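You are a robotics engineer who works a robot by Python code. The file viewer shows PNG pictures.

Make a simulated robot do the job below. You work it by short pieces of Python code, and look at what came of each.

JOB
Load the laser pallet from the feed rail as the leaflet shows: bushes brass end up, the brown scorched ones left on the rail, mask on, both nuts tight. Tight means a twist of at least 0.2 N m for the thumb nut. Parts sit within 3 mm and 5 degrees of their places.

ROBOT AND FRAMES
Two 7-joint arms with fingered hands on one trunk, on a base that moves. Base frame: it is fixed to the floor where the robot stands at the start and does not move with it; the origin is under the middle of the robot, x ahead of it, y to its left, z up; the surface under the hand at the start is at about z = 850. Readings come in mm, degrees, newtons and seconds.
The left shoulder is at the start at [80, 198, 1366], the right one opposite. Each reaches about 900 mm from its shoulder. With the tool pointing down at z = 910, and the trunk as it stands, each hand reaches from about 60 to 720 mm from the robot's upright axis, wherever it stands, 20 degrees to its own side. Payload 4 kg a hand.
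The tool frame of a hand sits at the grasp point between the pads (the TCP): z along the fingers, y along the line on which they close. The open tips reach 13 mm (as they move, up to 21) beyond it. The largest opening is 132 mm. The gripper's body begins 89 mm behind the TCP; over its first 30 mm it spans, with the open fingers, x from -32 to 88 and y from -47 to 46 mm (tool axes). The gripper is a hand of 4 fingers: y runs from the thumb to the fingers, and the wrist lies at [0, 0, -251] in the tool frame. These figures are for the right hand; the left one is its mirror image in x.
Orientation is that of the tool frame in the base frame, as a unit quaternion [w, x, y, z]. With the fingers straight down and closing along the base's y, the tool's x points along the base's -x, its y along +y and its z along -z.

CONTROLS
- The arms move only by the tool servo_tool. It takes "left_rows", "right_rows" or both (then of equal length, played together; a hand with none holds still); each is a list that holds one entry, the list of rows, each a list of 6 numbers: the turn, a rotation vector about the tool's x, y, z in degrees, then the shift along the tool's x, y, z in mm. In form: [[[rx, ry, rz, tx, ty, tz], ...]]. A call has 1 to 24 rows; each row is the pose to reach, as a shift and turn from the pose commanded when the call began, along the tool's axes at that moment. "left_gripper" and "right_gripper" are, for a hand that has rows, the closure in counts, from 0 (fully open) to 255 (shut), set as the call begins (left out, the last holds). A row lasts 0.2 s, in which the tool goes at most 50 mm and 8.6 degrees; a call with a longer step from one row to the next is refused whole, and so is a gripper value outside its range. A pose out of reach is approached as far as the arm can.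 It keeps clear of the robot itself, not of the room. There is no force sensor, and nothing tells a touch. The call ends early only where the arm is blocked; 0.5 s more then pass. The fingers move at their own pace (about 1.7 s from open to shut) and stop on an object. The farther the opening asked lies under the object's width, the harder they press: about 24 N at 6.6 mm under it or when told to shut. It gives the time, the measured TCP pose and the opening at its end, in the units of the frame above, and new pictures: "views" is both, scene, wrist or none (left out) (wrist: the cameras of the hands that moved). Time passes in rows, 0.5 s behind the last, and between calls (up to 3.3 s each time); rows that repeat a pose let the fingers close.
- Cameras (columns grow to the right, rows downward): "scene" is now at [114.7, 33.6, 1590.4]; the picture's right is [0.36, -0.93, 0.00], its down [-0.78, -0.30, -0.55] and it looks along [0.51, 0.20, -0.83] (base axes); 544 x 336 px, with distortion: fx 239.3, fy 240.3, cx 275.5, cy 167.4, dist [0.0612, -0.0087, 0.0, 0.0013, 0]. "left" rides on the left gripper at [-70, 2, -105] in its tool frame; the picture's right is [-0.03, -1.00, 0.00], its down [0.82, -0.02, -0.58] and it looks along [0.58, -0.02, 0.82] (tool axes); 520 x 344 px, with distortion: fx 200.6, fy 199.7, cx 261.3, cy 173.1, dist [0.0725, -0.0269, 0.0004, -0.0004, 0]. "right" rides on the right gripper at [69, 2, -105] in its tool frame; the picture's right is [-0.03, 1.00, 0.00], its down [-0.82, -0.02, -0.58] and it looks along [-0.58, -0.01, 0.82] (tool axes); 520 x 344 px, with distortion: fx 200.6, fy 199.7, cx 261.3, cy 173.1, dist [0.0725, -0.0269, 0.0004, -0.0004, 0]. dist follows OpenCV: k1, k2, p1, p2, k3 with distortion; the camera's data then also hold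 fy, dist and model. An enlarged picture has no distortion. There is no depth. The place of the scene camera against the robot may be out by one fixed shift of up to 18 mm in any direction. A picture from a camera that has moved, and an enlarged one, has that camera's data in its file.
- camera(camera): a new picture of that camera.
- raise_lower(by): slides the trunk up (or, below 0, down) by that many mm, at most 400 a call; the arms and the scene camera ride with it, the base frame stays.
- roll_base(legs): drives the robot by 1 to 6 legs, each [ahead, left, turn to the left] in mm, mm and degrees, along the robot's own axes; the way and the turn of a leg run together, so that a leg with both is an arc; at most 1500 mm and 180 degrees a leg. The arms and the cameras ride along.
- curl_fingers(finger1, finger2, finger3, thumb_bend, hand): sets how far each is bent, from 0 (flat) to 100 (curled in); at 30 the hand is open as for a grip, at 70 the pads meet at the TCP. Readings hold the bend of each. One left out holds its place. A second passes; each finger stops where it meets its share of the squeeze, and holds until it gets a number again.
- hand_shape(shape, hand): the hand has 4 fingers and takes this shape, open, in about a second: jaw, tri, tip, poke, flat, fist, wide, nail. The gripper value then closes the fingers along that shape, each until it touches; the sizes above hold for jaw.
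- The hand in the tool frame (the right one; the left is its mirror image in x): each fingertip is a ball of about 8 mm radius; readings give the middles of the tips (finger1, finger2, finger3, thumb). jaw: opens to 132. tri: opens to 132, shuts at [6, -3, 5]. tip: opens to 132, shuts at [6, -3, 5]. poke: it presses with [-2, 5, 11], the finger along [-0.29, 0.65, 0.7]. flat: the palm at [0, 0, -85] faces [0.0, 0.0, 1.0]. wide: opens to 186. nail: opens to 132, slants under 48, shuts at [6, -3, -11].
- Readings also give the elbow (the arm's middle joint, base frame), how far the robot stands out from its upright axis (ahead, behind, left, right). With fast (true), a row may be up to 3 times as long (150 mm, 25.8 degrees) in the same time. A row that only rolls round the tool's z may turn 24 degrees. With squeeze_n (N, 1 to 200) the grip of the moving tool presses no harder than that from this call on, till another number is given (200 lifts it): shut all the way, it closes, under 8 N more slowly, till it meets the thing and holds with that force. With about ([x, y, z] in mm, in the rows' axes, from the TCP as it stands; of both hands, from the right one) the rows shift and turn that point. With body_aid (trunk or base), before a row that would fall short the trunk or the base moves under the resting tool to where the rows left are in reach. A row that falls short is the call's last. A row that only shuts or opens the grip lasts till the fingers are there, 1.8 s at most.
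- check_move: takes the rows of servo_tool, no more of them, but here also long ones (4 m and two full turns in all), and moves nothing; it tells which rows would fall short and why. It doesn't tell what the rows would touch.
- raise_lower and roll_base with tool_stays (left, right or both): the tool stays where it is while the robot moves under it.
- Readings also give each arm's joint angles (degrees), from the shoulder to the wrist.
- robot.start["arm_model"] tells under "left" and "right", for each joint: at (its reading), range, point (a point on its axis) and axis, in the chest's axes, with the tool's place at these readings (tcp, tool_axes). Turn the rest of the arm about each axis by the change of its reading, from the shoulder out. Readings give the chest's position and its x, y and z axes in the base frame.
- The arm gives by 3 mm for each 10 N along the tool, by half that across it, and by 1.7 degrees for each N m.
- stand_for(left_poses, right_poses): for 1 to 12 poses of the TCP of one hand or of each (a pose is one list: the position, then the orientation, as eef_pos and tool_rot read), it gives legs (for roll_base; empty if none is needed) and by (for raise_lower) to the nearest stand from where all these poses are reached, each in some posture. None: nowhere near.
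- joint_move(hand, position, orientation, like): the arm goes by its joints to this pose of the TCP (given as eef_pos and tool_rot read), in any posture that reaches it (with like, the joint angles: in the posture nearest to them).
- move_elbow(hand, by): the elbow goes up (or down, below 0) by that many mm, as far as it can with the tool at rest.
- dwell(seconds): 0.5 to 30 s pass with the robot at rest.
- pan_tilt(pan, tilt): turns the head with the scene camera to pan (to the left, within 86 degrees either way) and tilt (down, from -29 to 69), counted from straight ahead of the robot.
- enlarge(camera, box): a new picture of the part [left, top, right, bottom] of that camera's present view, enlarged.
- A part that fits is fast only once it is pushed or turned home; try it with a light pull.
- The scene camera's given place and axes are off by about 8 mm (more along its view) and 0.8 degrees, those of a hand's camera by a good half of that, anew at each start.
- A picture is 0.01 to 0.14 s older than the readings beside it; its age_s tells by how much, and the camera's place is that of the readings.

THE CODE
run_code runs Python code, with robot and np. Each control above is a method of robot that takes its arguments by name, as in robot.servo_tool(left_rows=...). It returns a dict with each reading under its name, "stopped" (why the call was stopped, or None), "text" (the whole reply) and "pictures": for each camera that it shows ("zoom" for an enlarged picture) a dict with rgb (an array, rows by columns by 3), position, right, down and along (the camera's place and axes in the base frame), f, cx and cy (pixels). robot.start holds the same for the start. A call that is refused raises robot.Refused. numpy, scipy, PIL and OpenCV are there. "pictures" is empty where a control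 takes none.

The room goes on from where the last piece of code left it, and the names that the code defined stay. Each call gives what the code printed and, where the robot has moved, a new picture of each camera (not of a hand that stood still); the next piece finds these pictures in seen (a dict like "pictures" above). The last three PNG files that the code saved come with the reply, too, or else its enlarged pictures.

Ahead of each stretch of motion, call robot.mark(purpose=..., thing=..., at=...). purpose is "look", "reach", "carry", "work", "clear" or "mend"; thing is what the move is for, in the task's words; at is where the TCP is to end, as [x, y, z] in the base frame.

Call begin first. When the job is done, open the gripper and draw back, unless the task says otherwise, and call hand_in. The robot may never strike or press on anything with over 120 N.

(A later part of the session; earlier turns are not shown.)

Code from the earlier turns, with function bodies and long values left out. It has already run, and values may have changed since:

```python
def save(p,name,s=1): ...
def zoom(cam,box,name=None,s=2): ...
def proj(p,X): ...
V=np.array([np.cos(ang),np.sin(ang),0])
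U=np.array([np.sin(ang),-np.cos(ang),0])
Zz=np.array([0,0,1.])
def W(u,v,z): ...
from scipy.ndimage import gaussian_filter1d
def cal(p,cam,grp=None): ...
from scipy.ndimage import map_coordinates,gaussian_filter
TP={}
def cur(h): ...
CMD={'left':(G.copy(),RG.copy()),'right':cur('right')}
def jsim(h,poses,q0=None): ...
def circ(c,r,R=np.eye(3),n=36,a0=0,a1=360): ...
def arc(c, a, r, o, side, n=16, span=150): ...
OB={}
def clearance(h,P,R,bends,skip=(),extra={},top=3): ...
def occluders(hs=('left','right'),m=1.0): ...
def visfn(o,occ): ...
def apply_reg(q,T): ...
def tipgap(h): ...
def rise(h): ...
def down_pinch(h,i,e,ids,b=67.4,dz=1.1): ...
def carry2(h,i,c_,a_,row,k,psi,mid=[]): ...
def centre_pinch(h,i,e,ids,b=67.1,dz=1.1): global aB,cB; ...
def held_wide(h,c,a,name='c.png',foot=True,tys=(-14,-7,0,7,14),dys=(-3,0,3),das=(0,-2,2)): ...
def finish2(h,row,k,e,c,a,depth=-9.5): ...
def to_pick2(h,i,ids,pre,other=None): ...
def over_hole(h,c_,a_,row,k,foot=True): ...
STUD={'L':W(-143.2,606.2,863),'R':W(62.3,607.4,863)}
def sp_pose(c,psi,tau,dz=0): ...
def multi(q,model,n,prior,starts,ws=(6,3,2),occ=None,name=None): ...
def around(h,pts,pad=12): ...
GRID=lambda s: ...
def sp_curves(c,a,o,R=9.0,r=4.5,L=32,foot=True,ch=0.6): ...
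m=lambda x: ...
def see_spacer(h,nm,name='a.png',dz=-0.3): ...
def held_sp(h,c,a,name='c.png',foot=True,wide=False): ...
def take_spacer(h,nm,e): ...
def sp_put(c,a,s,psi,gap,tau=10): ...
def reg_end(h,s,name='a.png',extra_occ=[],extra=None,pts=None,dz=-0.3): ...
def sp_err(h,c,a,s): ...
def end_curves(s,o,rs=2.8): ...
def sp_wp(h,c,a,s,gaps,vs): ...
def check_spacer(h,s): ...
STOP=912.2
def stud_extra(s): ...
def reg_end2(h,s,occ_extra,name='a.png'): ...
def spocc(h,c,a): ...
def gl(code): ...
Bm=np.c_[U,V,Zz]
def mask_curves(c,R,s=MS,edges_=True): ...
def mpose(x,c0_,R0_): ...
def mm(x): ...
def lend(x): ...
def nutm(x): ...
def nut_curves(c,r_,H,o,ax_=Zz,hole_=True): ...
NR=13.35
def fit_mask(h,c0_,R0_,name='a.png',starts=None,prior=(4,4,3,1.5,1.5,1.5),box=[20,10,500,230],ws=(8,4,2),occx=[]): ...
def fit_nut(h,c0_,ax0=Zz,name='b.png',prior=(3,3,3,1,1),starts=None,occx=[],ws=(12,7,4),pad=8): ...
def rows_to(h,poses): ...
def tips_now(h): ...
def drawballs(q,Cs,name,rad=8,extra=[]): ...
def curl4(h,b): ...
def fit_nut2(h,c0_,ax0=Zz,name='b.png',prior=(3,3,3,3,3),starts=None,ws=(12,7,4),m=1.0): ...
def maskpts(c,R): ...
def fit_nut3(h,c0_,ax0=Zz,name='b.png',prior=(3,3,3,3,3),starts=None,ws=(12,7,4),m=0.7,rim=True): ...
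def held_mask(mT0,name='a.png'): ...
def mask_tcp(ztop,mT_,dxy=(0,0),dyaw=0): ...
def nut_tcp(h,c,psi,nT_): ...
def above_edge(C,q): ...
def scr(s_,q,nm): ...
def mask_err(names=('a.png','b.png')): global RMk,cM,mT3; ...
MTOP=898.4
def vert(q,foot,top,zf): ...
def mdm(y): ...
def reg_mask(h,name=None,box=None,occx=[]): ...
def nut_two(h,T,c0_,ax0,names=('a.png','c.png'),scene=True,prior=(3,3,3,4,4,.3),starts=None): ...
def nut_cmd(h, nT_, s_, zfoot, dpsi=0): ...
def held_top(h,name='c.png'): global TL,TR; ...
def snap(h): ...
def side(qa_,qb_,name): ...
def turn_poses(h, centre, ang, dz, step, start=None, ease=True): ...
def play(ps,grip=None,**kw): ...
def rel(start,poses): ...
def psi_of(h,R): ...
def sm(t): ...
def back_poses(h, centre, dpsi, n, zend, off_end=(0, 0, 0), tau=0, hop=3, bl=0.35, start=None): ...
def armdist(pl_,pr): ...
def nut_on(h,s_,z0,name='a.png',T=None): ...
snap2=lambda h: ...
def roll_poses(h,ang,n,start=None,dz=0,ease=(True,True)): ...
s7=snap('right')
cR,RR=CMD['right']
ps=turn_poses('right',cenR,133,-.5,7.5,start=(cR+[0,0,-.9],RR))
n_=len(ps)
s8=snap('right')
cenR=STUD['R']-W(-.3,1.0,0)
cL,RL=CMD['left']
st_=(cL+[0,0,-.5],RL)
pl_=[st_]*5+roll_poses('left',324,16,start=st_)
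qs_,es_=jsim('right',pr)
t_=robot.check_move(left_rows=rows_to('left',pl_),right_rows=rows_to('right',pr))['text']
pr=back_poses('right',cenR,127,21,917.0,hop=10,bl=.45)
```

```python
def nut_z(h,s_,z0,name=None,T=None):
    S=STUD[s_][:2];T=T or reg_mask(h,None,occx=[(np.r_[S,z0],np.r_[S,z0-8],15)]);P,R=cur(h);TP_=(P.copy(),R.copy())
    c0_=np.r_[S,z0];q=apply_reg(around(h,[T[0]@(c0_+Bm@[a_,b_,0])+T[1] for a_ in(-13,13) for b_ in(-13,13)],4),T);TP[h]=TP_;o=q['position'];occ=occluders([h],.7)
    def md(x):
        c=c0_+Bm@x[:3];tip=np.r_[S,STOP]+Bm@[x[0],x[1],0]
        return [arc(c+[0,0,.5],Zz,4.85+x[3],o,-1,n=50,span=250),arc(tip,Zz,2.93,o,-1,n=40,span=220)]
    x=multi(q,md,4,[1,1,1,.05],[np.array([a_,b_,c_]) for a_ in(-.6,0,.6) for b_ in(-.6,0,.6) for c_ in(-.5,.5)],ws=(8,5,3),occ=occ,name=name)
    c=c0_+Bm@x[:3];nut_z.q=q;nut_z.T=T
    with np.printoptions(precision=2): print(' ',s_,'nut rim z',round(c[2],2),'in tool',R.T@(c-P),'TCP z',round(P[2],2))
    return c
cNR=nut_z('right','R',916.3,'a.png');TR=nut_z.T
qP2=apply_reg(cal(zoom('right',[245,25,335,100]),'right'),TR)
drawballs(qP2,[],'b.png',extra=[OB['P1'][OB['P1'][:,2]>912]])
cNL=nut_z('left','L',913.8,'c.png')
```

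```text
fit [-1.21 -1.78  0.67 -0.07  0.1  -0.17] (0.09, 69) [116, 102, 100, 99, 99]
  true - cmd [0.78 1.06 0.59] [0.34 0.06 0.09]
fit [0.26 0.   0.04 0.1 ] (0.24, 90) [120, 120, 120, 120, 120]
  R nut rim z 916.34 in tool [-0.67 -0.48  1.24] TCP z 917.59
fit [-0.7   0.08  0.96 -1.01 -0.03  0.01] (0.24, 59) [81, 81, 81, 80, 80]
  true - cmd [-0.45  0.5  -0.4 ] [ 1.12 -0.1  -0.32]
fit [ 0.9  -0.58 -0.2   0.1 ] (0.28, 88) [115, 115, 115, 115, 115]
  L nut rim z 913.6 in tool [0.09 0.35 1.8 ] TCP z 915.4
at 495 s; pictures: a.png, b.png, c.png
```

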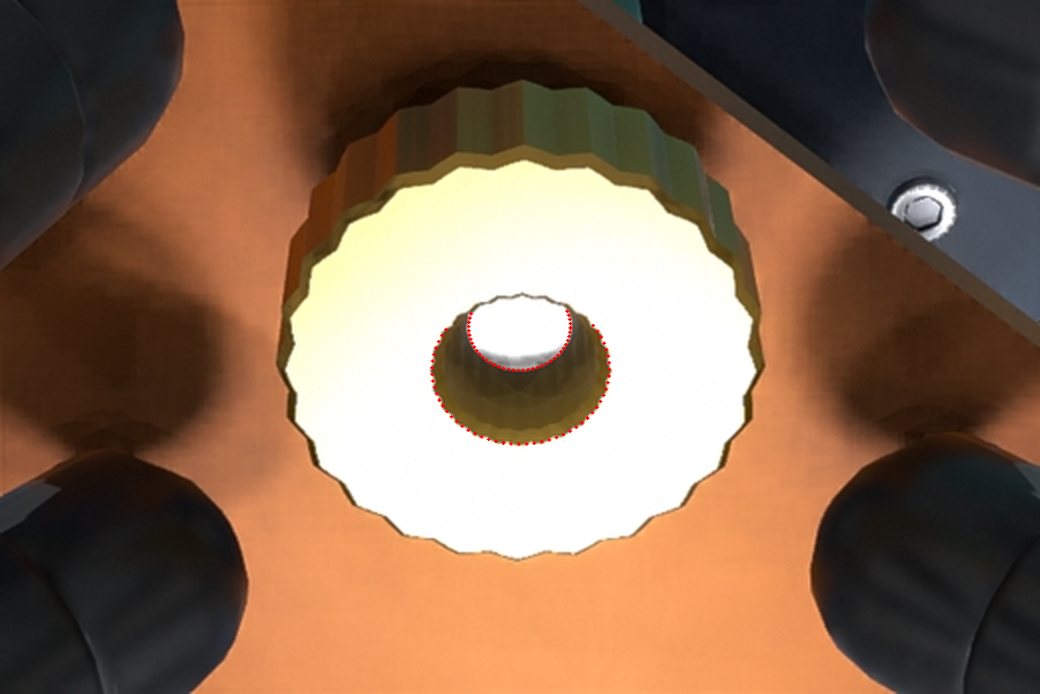

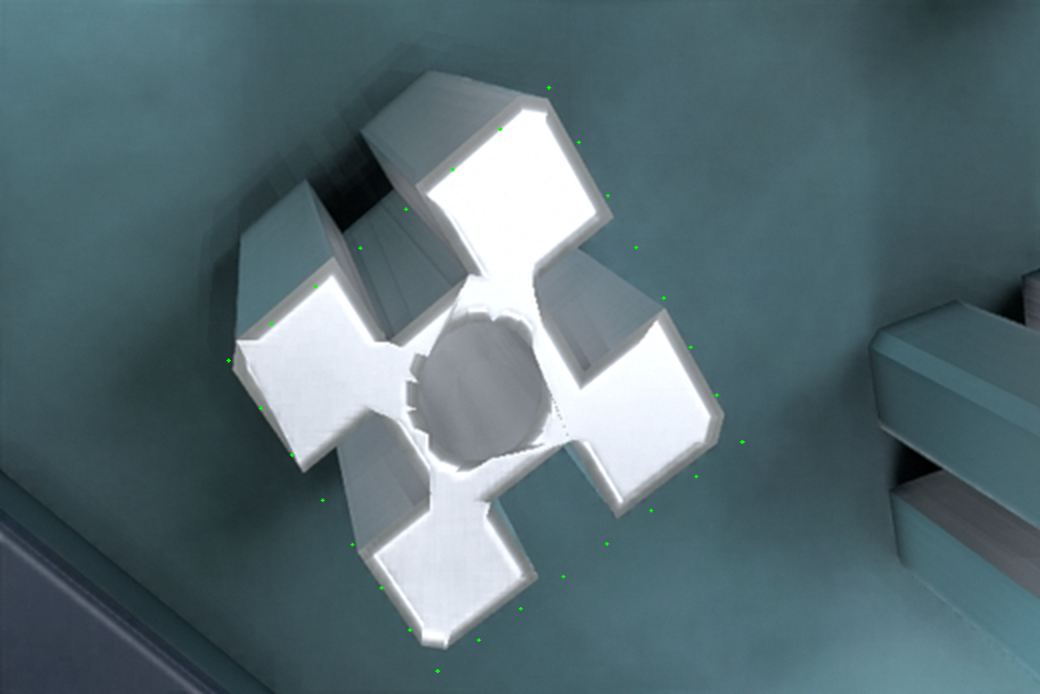

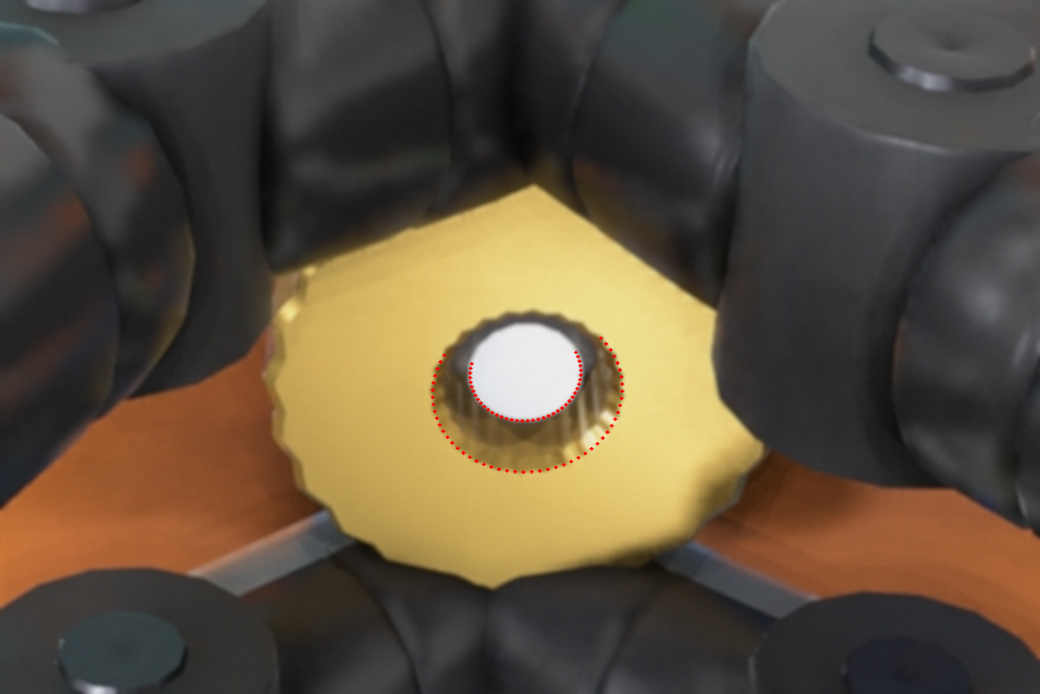

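```python
cR,RR=CMD['right'];st_=(cR+W(-.5,-.1,-1.0),RR);pr=[st_]*6+roll_poses('right',322,16,start=st_)
pl_=[CMD['left']]*2+roll_poses('left',-324,20)
qs_,es_=jsim('right',pr);print(es_.max().round(1),qs_[-1].round(),armdist(pl_,pr).min())
print(min(clearance('right',P+W(.3,.8,0),R,[69]*4,('stR','spR','mask','strips','pallet'),{},1)[0] for P,R in pr))
t_=robot.check_move(left_rows=rows_to('left',pl_),right_rows=rows_to('right',pr))['text'];print(t_[:100]);assert t_.startswith('every')
r=play({'left':pl_,'right':pr},grip={'left':228,'right':255})
cNL=nut_z('left','L',913.6,'a.png')
cNR=nut_z('right','R',915.2,'b.png')
```

```text
0.1 [  -7.   -1.   81.    9.   35. -108.  143.] 200
(3.8, 'P1', 'DIP')
every row is in reach
left fingertips at the last pose, as now bent (base frame): [[564.0, 301.0, 91
left t 500.6 err [-0.08 -1.13  0.04] [ 0.1  -0.15  0.04] q [-16, 4, 74, 12, 35, -109, 159] tips [[-17.8, 18.3, 5.1], [17.9, 17.9, 5.5], [18.7, -17.8, 4.6], [-18.1, -17.8, 6.0]]
right t 500.6 err [ 0.39  1.18 -0.1 ] [ 0.15 -0.08 -0.02] q [-6, -2, 78, 15, 36, -110, 144] tips [[17.5, 4.4, 5.2], [-17.8, 5.7, 4.5], [-17.0, -3.8, 5.1], [18.0, -6.3, 4.4]]
fit [ 0.2  -2.08  0.4   0.12  0.07 -0.36] (0.17, 126) [191, 188, 188, 185, 184]
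  true - cmd [-0.3   0.96 -0.36] [-0.02 -0.22  0.4 ]
fit [ 0.29 -0.08  0.05  0.1 ] (0.22, 80) [114, 114, 114, 114, 114]
  L nut rim z 913.65 in tool [-0.04  0.94  1.79] TCP z 915.44
fit [-0.41 -0.27  1.07 -0.28 -0.12 -0.06] (0.15, 159) [248, 246, 246, 246, 246]
  true - cmd [ 0.8   1.45 -1.16] [0.43 0.05 0.03]
fit [ 0.28 -0.14  0.24  0.1 ] (0.28, 85) [105, 105, 105, 105, 105]
  R nut rim z 915.44 in tool [-0.55 -0.22 -0.6 ] TCP z 914.84
at 501 s; pictures: scene, right, left, a.png, b.png
```

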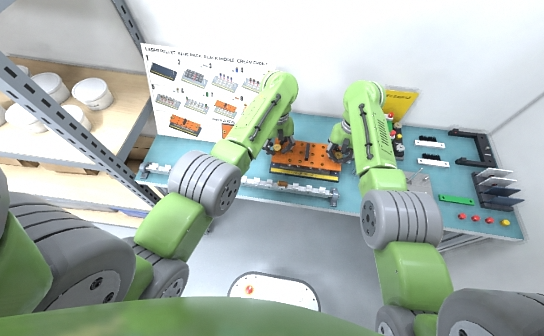

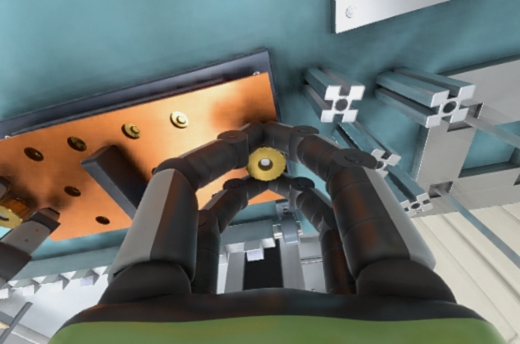

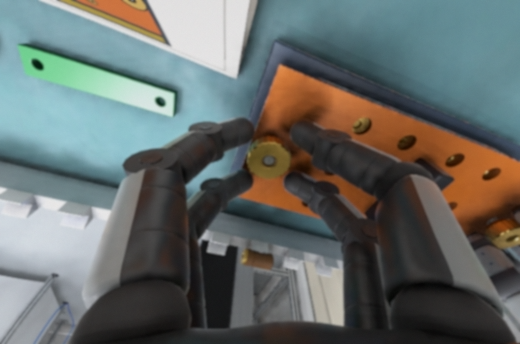

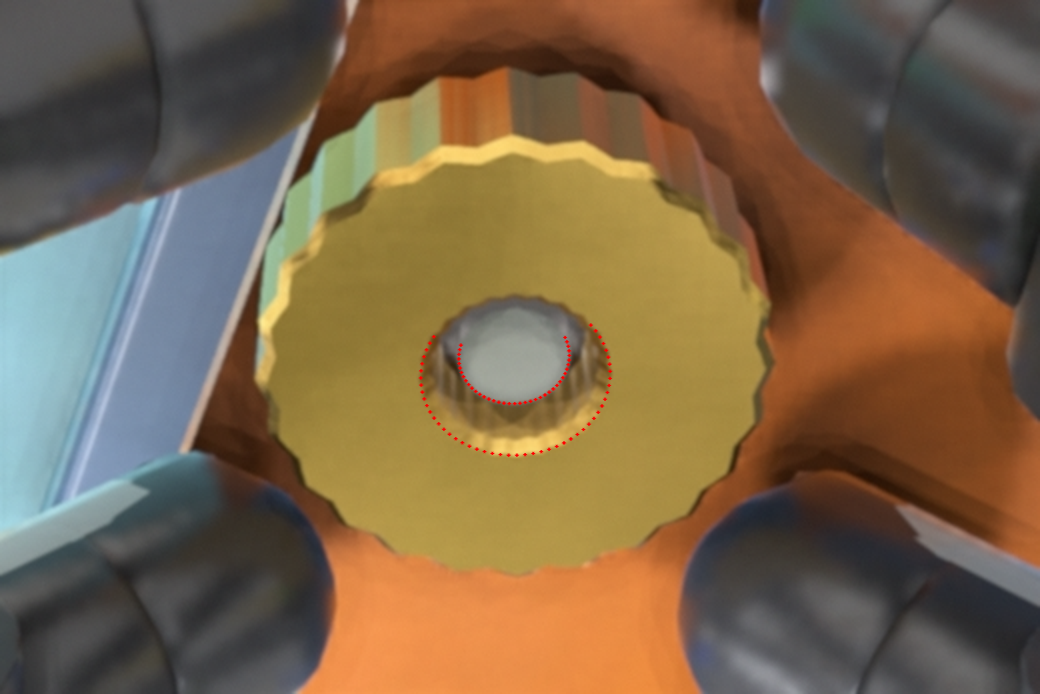

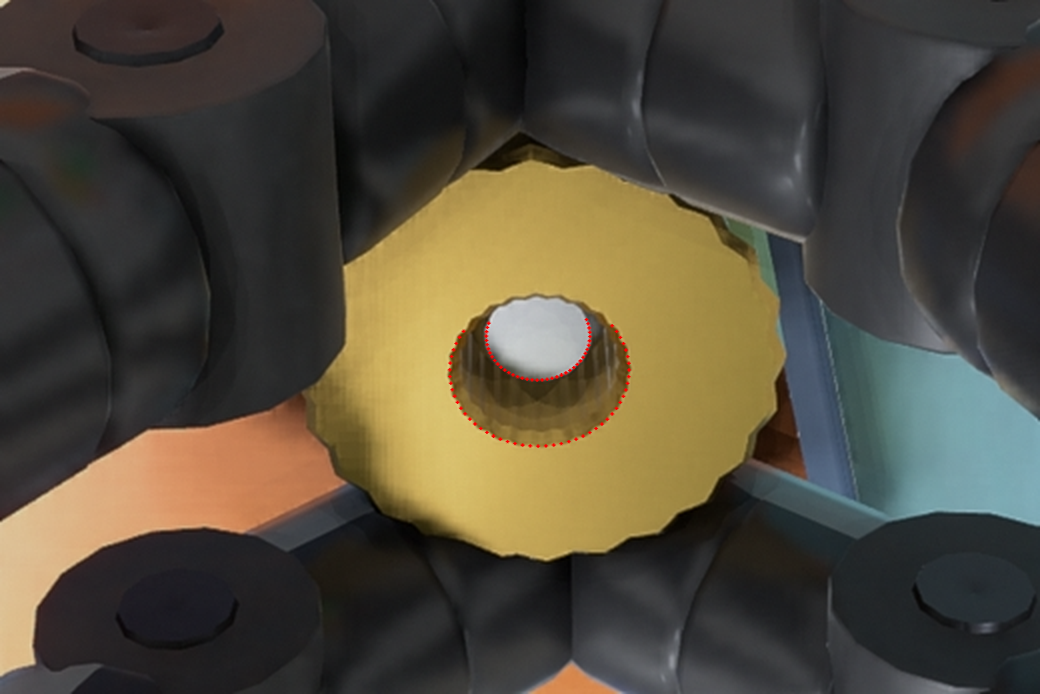

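```python
def wind_back(h,ang,n,up=4):
    c,R=CMD[h];st=(c+[0,0,up],R);return [(c+[0,0,up*.5],R),st]+roll_poses(h,-ang,n-2,start=st)
def stroke(h,ang,n,dz=0,hold=6,dxy=(0,0)):
    c,R=CMD[h];st=(c+W(dxy[0],dxy[1],dz),R);return [st]*hold+roll_poses(h,ang,n-hold,start=st)
def run2(pl_,pr,grip,**kw):
    ps={h:p for h,p in(('left',pl_),('right',pr)) if p}
    t_=robot.check_move(**{h+'_rows':rows_to(h,p) for h,p in ps.items()})['text'];assert t_.startswith('every'),t_[:300]
    return play(ps,grip=grip,**kw)
pl_=stroke('left',324,22);pr=wind_back('right',322,22)
print(min(clearance('right',P+W(.8,1.4,-.3),R,[65]*4,('stR','spR','mask','strips','pallet'),{},1)[0] for P,R in pr))
r=run2(pl_,pr,{'left':255,'right':222})
cNL=nut_z('left','L',912.6,'a.png')
cNR=nut_z('right','R',915.4,'b.png')
```

```text
(5.2, 'P1', 'distal')
left t 505.6 err [-1.41 -1.24 -0.8 ] [ 0.18 -0.32 -0.33] q [-16, 9, 43, 51, 47, -129, -154] tips [[-18.0, 1.6, 2.4], [17.6, 5.2, 3.4], [17.5, -2.1, 3.0], [-19.4, -4.2, 3.2]]
right t 505.6 err [-1.12  0.49  0.3 ] [ 0.   -0.11 -0.  ] q [-7, 5, 45, 55, 49, -133, -165] tips [[18.0, 16.9, 5.2], [-18.3, 15.4, 4.8], [-18.1, -17.5, 5.3], [18.1, -17.0, 6.5]]
fit [ 0.33 -1.98  0.33  0.09  0.16 -0.24] (0.13, 58) [89, 85, 82, 82, 81]
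  true - cmd [-1.75  0.74 -1.14] [ 0.09 -0.47 -0.08]
fit [-0.09 -0.15 -0.17  0.11] (0.33, 88) [112, 112, 111, 111, 111]
  L nut rim z 912.43 in tool [0.2  0.01 2.24] TCP z 914.66
fit [-0.38 -0.92  0.58 -0.1   0.51 -0.62] (0.2, 61) [93, 89, 88, 88, 88]
  true - cmd [-0.74  1.42 -0.28] [ 0.1  -0.62  0.62]
fit [-0.74  0.02 -0.06  0.09] (0.29, 90) [115, 115, 115, 115, 115]
  R nut rim z 915.34 in tool [-0.08  0.34  4.38] TCP z 919.72
at 506 s; pictures: scene, right, left, a.png, b.png
```

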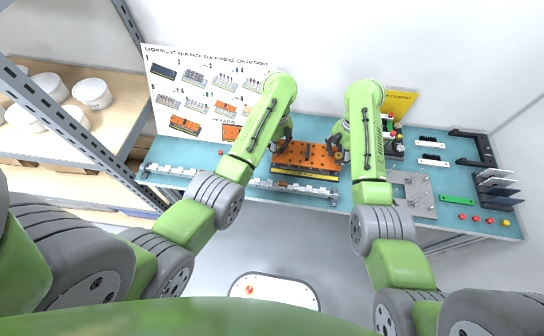

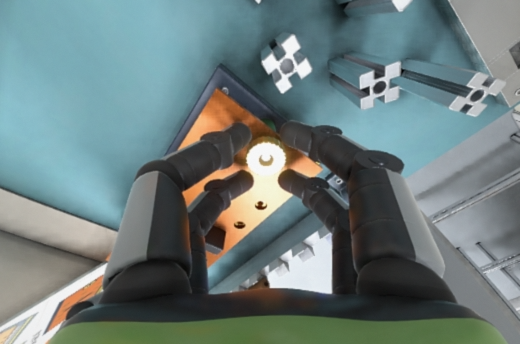

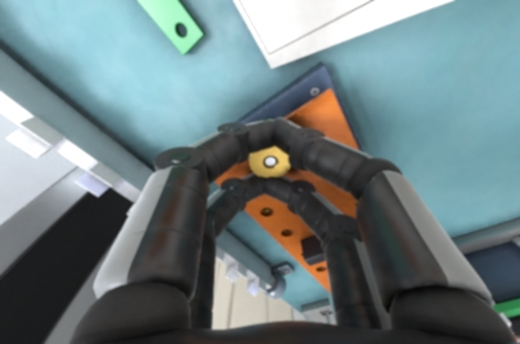

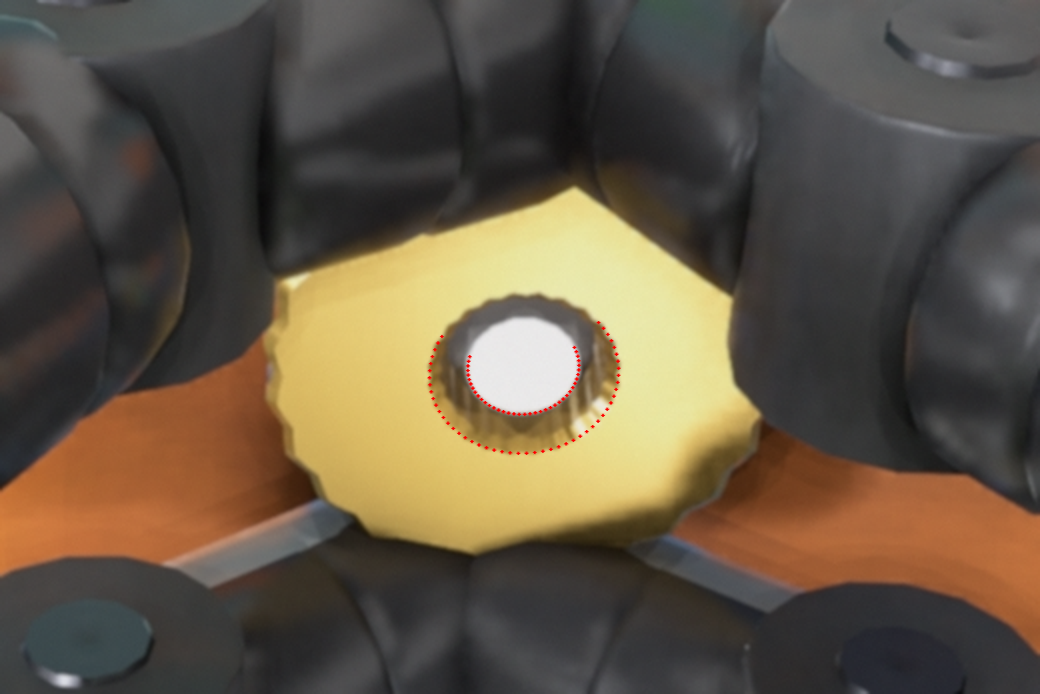

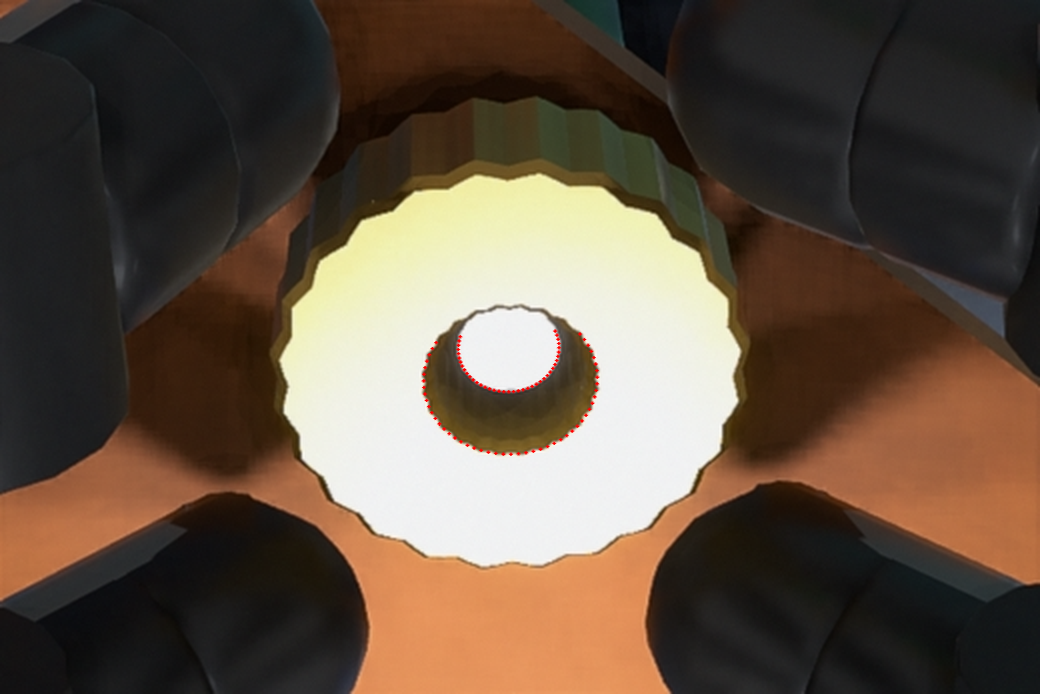

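```python
pr=stroke('right',338,23,dz=-3.9,hold=7);pl_=wind_back('left',324,23,up=1)
r=run2(pl_,pr,{'left':228,'right':255})
cNL=nut_z('left','L',912.4,'a.png')
cNR=nut_z('right','R',914.2,'b.png')
```

```text
left t 510.8 err [0.12 0.39 0.14] [-0.1  -0.07  0.21] q [-16, 4, 74, 12, 35, -109, 160] tips [[-18.2, 18.4, 5.6], [18.1, 17.3, 5.9], [17.9, -17.7, 4.6], [-18.6, -18.4, 5.5]]
right t 510.8 err [-0.05  0.77 -0.57] [ 0.16  0.16 -0.01] q [-6, -2, 77, 16, 36, -110, 160] tips [[17.6, 2.0, 2.2], [-17.1, 5.1, 3.7], [-17.9, -1.0, 3.7], [18.4, -4.1, 5.3]]
fit [ 0.39 -0.24  0.97  0.16  0.2  -0.24] (0.16, 117) [182, 178, 178, 177, 176]
  true - cmd [-0.26  0.63 -0.83] [-0.26 -0.27  0.45]
fit [ 0.3  -0.11  0.17  0.11] (0.26, 86) [115, 115, 115, 115, 115]
  L nut rim z 912.57 in tool [-0.35  0.88  3.39] TCP z 915.97
fit [-0.52 -0.57  1.11 -0.14 -0.04  0.03] (0.13, 127) [211, 208, 208, 208, 205]
  true - cmd [ 0.47  1.34 -1.67] [ 0.29  0.2  -0.04]
fit [ 0.08 -0.16 -0.1   0.1 ] (0.23, 90) [123, 122, 122, 122, 122]
  R nut rim z 914.1 in tool [-0.45  0.02  0.33] TCP z 914.43
at 511 s; pictures: scene, right, left, a.png, b.png
```

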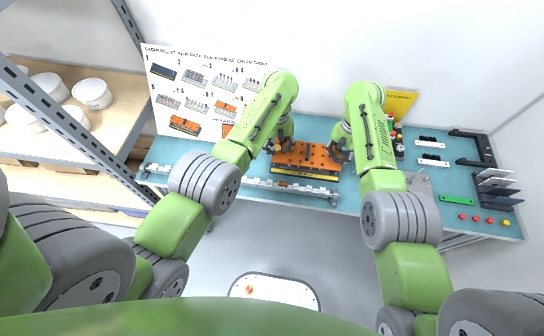

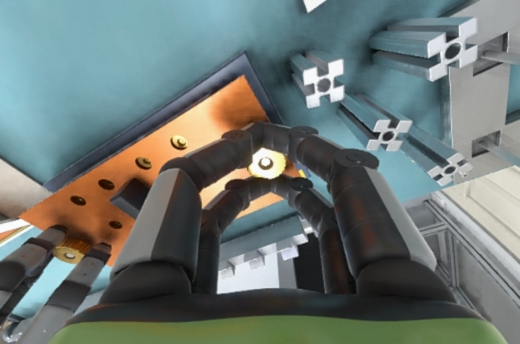

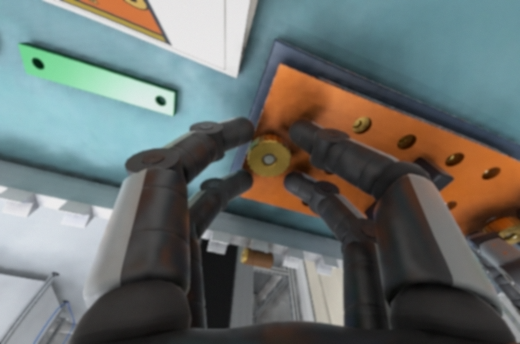

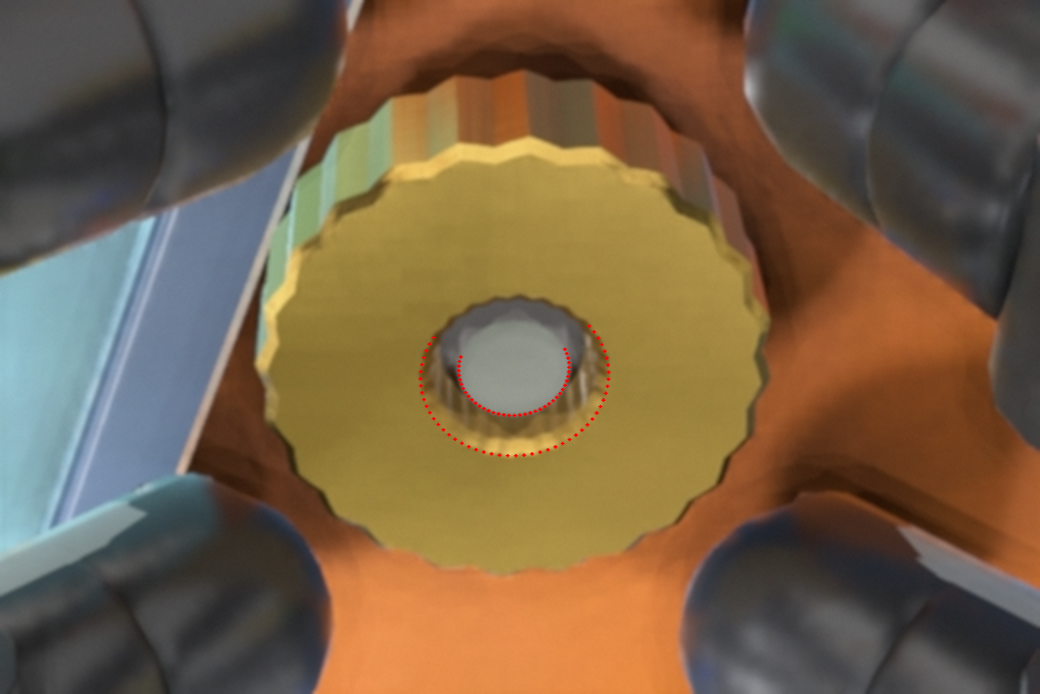

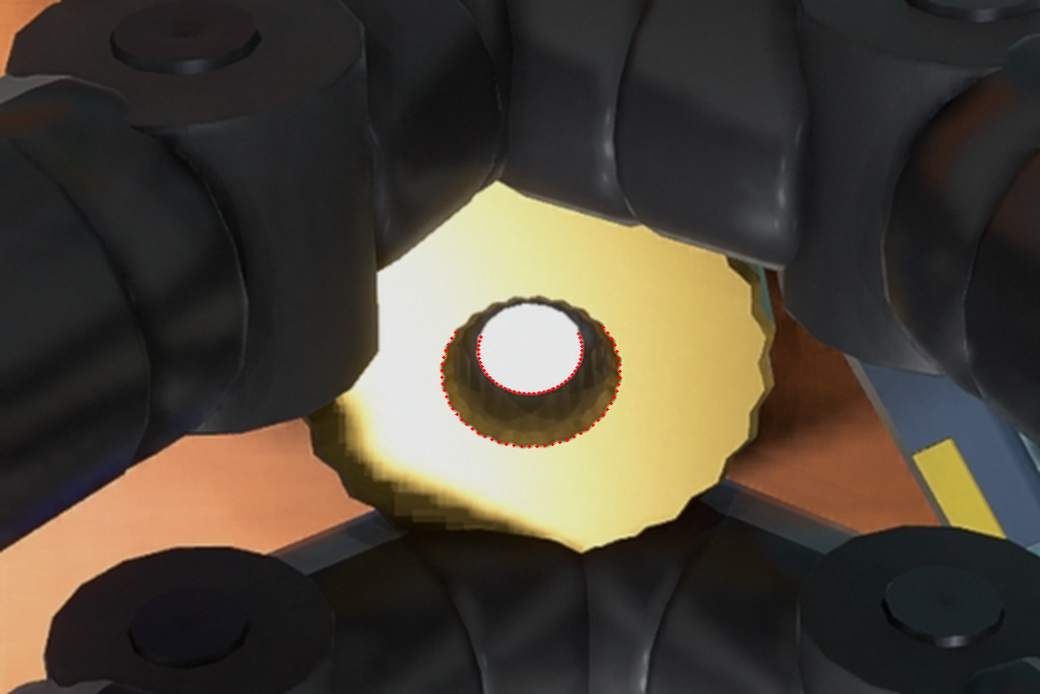

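```python
TR=nut_z.T
qv=apply_reg(cal(zoom('right',[40,228,100,270],'a.png'),'right'),TR)
S_=STUD['L'][:2]
drawballs(qv,[],'b.png',extra=[circ(np.r_[S_,z_],r_,n=60) for z_,r_ in((912.5,NR),(904.55,NR),(MTOP,8))])
ql=cal(zoom('left',[470,205,520,255],'c.png'),'left')
```

```text
at 511 s; pictures: a.png, b.png, c.png
```

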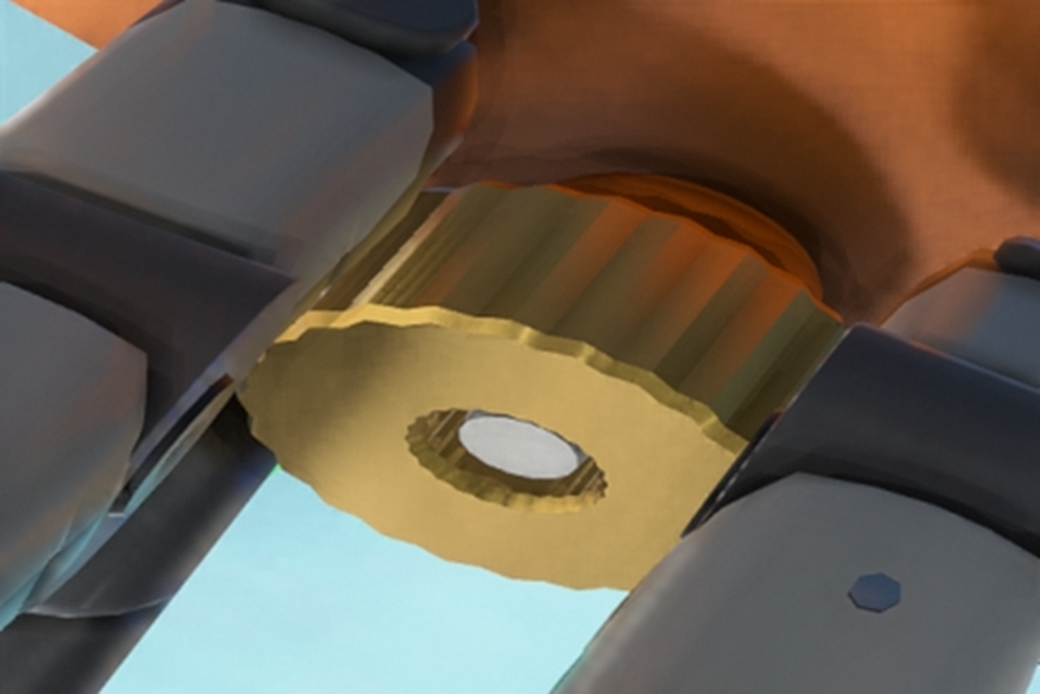

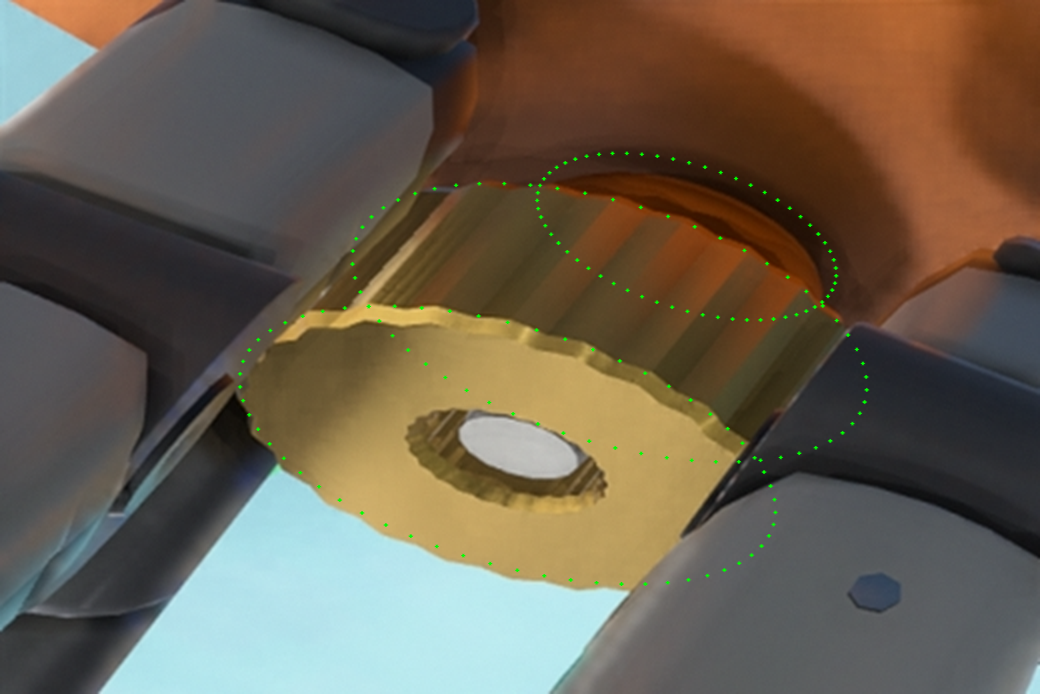

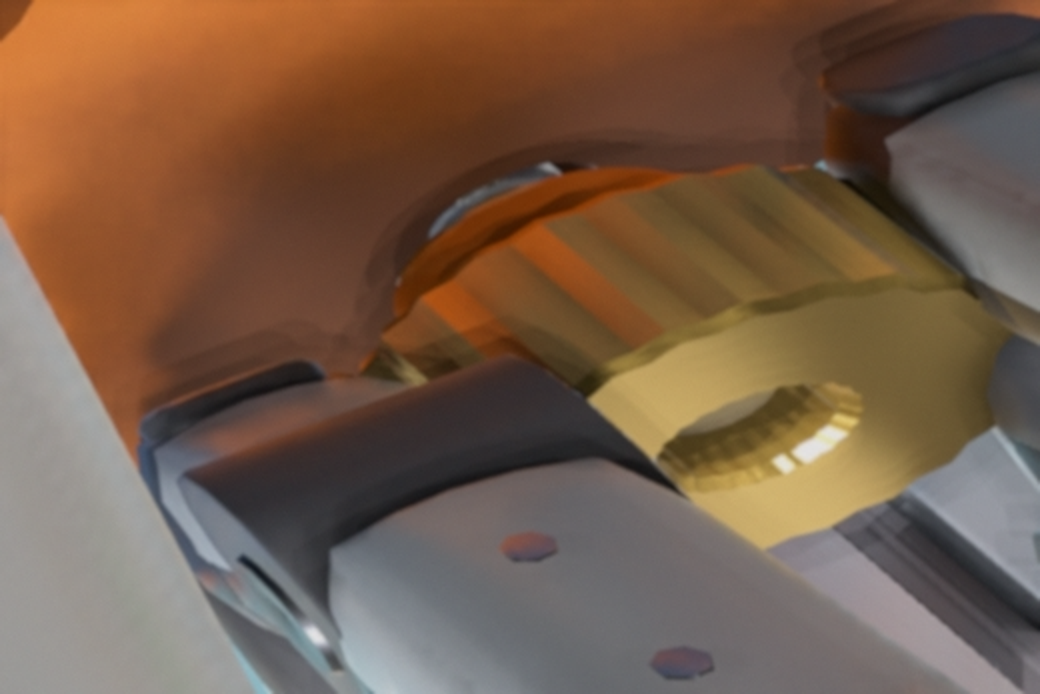

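```python
pl_=stroke('left',324,23,dz=-1.4,hold=6);pl_=pl_[:6]+[(P+[0,0,-min(1,(i+1)/1)*0],R) for i,(P,R) in enumerate(pl_[6:])]
# sink 1 mm more once the fingers have shut, so that they stay under the rim
pl_=pl_[:4]+[(P+[0,0,-1.0],R) for P,R in pl_[4:]]
pr=wind_back('right',338,23)
r=run2(pl_,pr,{'left':255,'right':222})
cNL=nut_z('left','L',911.4,'a.png')
cNR=nut_z('right','R',914.1,'b.png')
```

```text
left t 515.9 err [-1.61 -1.61 -0.18] [0.17 0.06 0.34] q [-16, 9, 42, 51, 46, -129, -153] tips [[-17.2, 5.3, 4.6], [18.2, 3.1, 5.0], [17.9, -2.8, 1.6], [-19.9, 0.3, 2.6]]
right t 515.9 err [-0.31  0.21  2.16] [ 0.04 -0.23  0.26] q [-7, 6, 43, 56, 49, -134, -164] tips [[17.6, 17.1, 6.4], [-17.6, 16.6, 5.4], [-17.6, -17.5, 6.6], [17.5, -15.8, 4.5]]
fit [ 0.06 -0.51  0.23 -0.94 -0.06  0.11] (0.3, 59) [78, 78, 77, 77, 77]
  true - cmd [-1.66 -1.09 -0.41] [1.11 0.13 0.23]
fit [ 1.12 -0.55  0.2   0.1 ] (0.29, 84) [106, 105, 105, 105, 105]
  L nut rim z 911.6 in tool [ 0.32 -1.79  2.41] TCP z 913.99
fit [-0.39 -0.49  1.49 -0.06  0.01 -0.25] (0.09, 62) [105, 102, 93, 93, 93]
  true - cmd [0.08 0.7  0.67] [ 0.1  -0.24  0.51]
fit [ 0.22  0.18 -0.06  0.11] (0.27, 90) [114, 114, 114, 114, 114]
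  R nut rim z 914.04 in tool [ 0.6  -0.23  6.73] TCP z 920.77
at 516 s; pictures: scene, right, left, a.png, b.png
```

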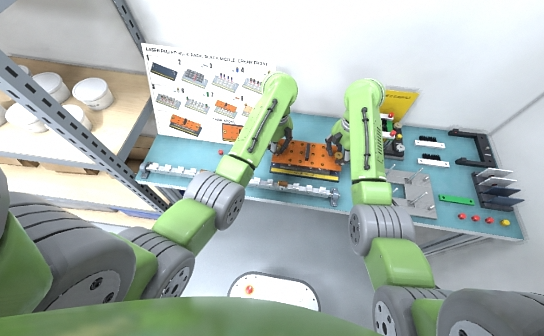

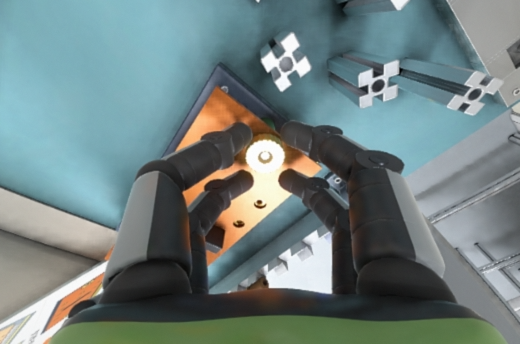

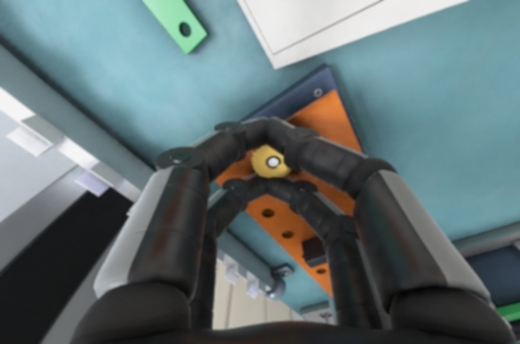

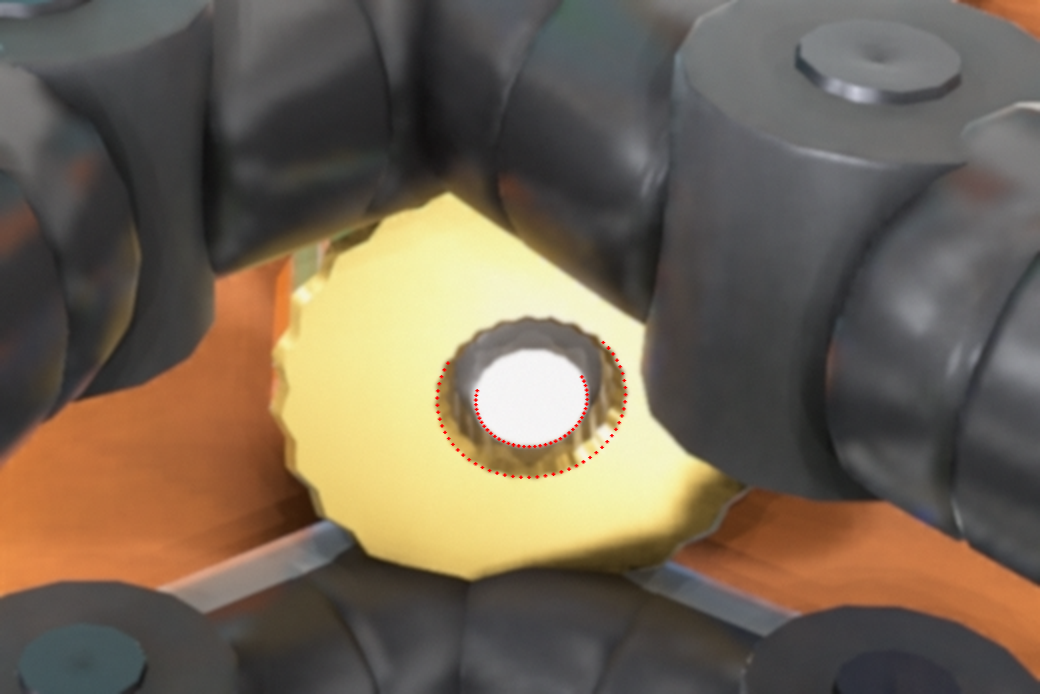

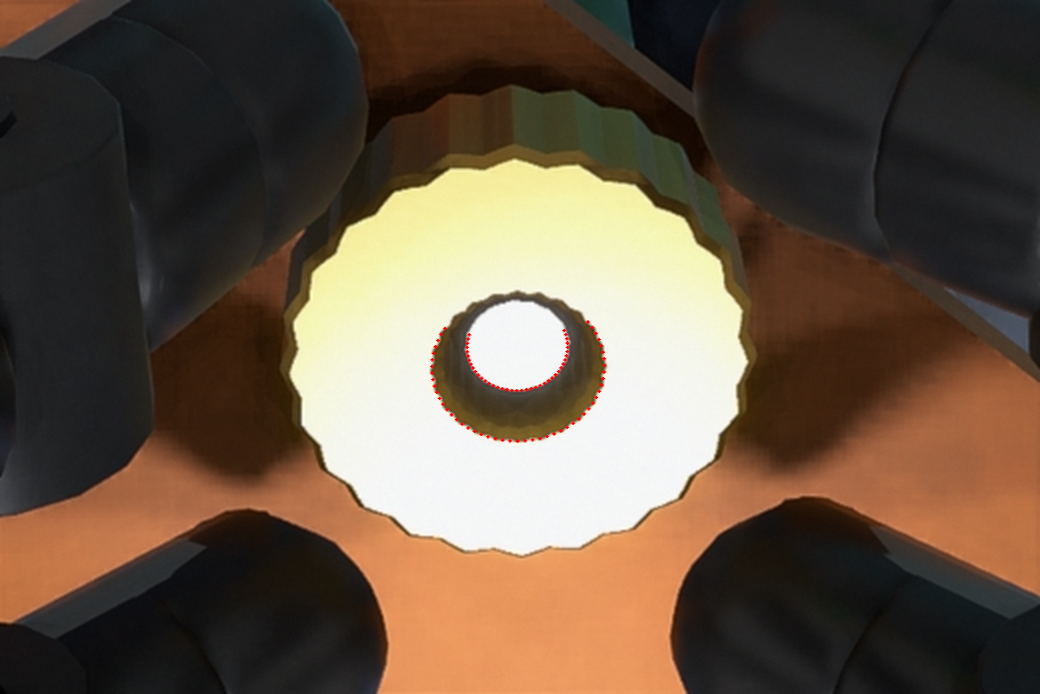

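```python
def knurl_phase(h,s_,zr,T=None,name=None):
    # angle (deg, mod 15) of the knurl's teeth in the bench frame, from the outline of the top face
    S=STUD[s_][:2];c=nut_z(h,s_,zr,None,T);q=nut_z.q;o=q['position'];c=c+[0,0,.55];t=np.arange(0,360,1.);occ=occluders([h],1.0)
    C=c+12.85*(np.outer(np.cos(np.radians(t)),U)+np.outer(np.sin(np.radians(t)),V));vis=visfn(o,occ)(C)
    d=(o-c)*[1,1,0];d/=np.linalg.norm(d);far=((C-c)@d)<3
    im=gaussian_filter(q['rgb'].astype(float),(.7,.7,0));rr=np.arange(12.0,14.4,.05);prof=[]
    for r_ in rr:
        px=proj(q,c+r_*(np.outer(np.cos(np.radians(t)),U)+np.outer(np.sin(np.radians(t)),V)))
        prof.append(np.stack([map_coordinates(im[...,k],[px[:,1],px[:,0]],order=1,mode='nearest') for k in range(3)],-1))
    prof=np.array(prof);g=np.linalg.norm(np.gradient(prof,axis=0),axis=2);rad=rr[g.argmax(0)];k=vis&far
    base=gaussian_filter1d(np.where(k,rad,0),10,mode='wrap')/np.maximum(gaussian_filter1d(k*1.,10,mode='wrap'),1e-3);z=np.sum(np.clip(rad-base,-.5,.5)[k]*np.exp(24j*np.radians(t[k])))/max(k.sum(),1)
    ph=(np.degrees(np.angle(z))/24)%15;print('  knurl phase',round(ph,1),'amp',round(abs(z),3),'n',k.sum());return ph
print(psi_of('left',CMD['left'][1]))
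pr=stroke('right',338,23,dz=-4.6,hold=7)
pl_=[CMD['left']]*2+back_poses('left',STUD['L']-W(-1.0,.6,0),135,21,916.1,off_end=(-18,0,5),tau=2.5,hop=2,bl=.7)
qs_,es_=jsim('left',pl_);print(es_.max().round(1),qs_[-1].round(),armdist(pl_,pr).min())
print([clearance('left',P,R,[58]*4,('stL','spL','mask','strips','pallet'),{},1)[0][:2] for P,R in pl_[::4]])
r=run2(pl_,pr,{'left':200,'right':255})
phL=knurl_phase('left','L',911.6);save(nut_z.q,'a.png',2)
cNR=nut_z('right','R',912.9,'b.png')
```

```text
54.39140822769
0.1 [ -16.    7.   57.   34.   38. -116.  -26.] 192
[(34.4, 'leaflet'), (31.3, 'leaflet'), (26.3, 'leaflet'), (29.6, 'leaflet'), (18.0, 'leaflet'), (20.5, 'leaflet')]
left t 520.9 err [-0.07 -0.49  0.03] [-0.08 -0.02  0.2 ] q [-16, 7, 58, 32, 38, -116, -26] tips [[-17.3, 27.5, 5.1], [17.6, 28.0, 5.4], [18.4, -28.3, 4.8], [-18.4, -27.8, 5.2]]
right t 520.9 err [-1.4   1.33 -0.6 ] [ 0.04  0.22 -0.17] q [-6, -2, 78, 13, 35, -109, 160] tips [[18.4, 2.1, 3.2], [-18.2, 5.7, 3.7], [-17.7, -0.7, 2.7], [18.5, -3.3, 3.7]]
fit [ 1.76 -1.12  0.47 -0.23 -0.   -0.09] (0.22, 153) [215, 213, 212, 212, 211]
  true - cmd [-1.83  0.63 -0.44] [ 0.15 -0.02  0.29]
fit [-0.28  0.28  0.14  0.13] (0.37, 89) [105, 103, 103, 102, 102]
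  L nut rim z 911.74 in tool [-17.77   0.5    3.11] TCP z 915.66
  knurl phase 2.3 amp 0.105 n 207
fit [-1.69  0.01  0.26 -0.2   0.06 -0.06] (0.12, 125) [216, 215, 213, 211, 211]
  true - cmd [ 0.3   1.32 -0.86] [ 0.24  0.16 -0.11]
fit [ 0.11 -0.21  0.13  0.09] (0.24, 90) [122, 122, 122, 122, 122]
  R nut rim z 913.03 in tool [-0.38  0.23  1.61] TCP z 914.64
at 521 s; pictures: scene, right, left, a.png, b.png
```

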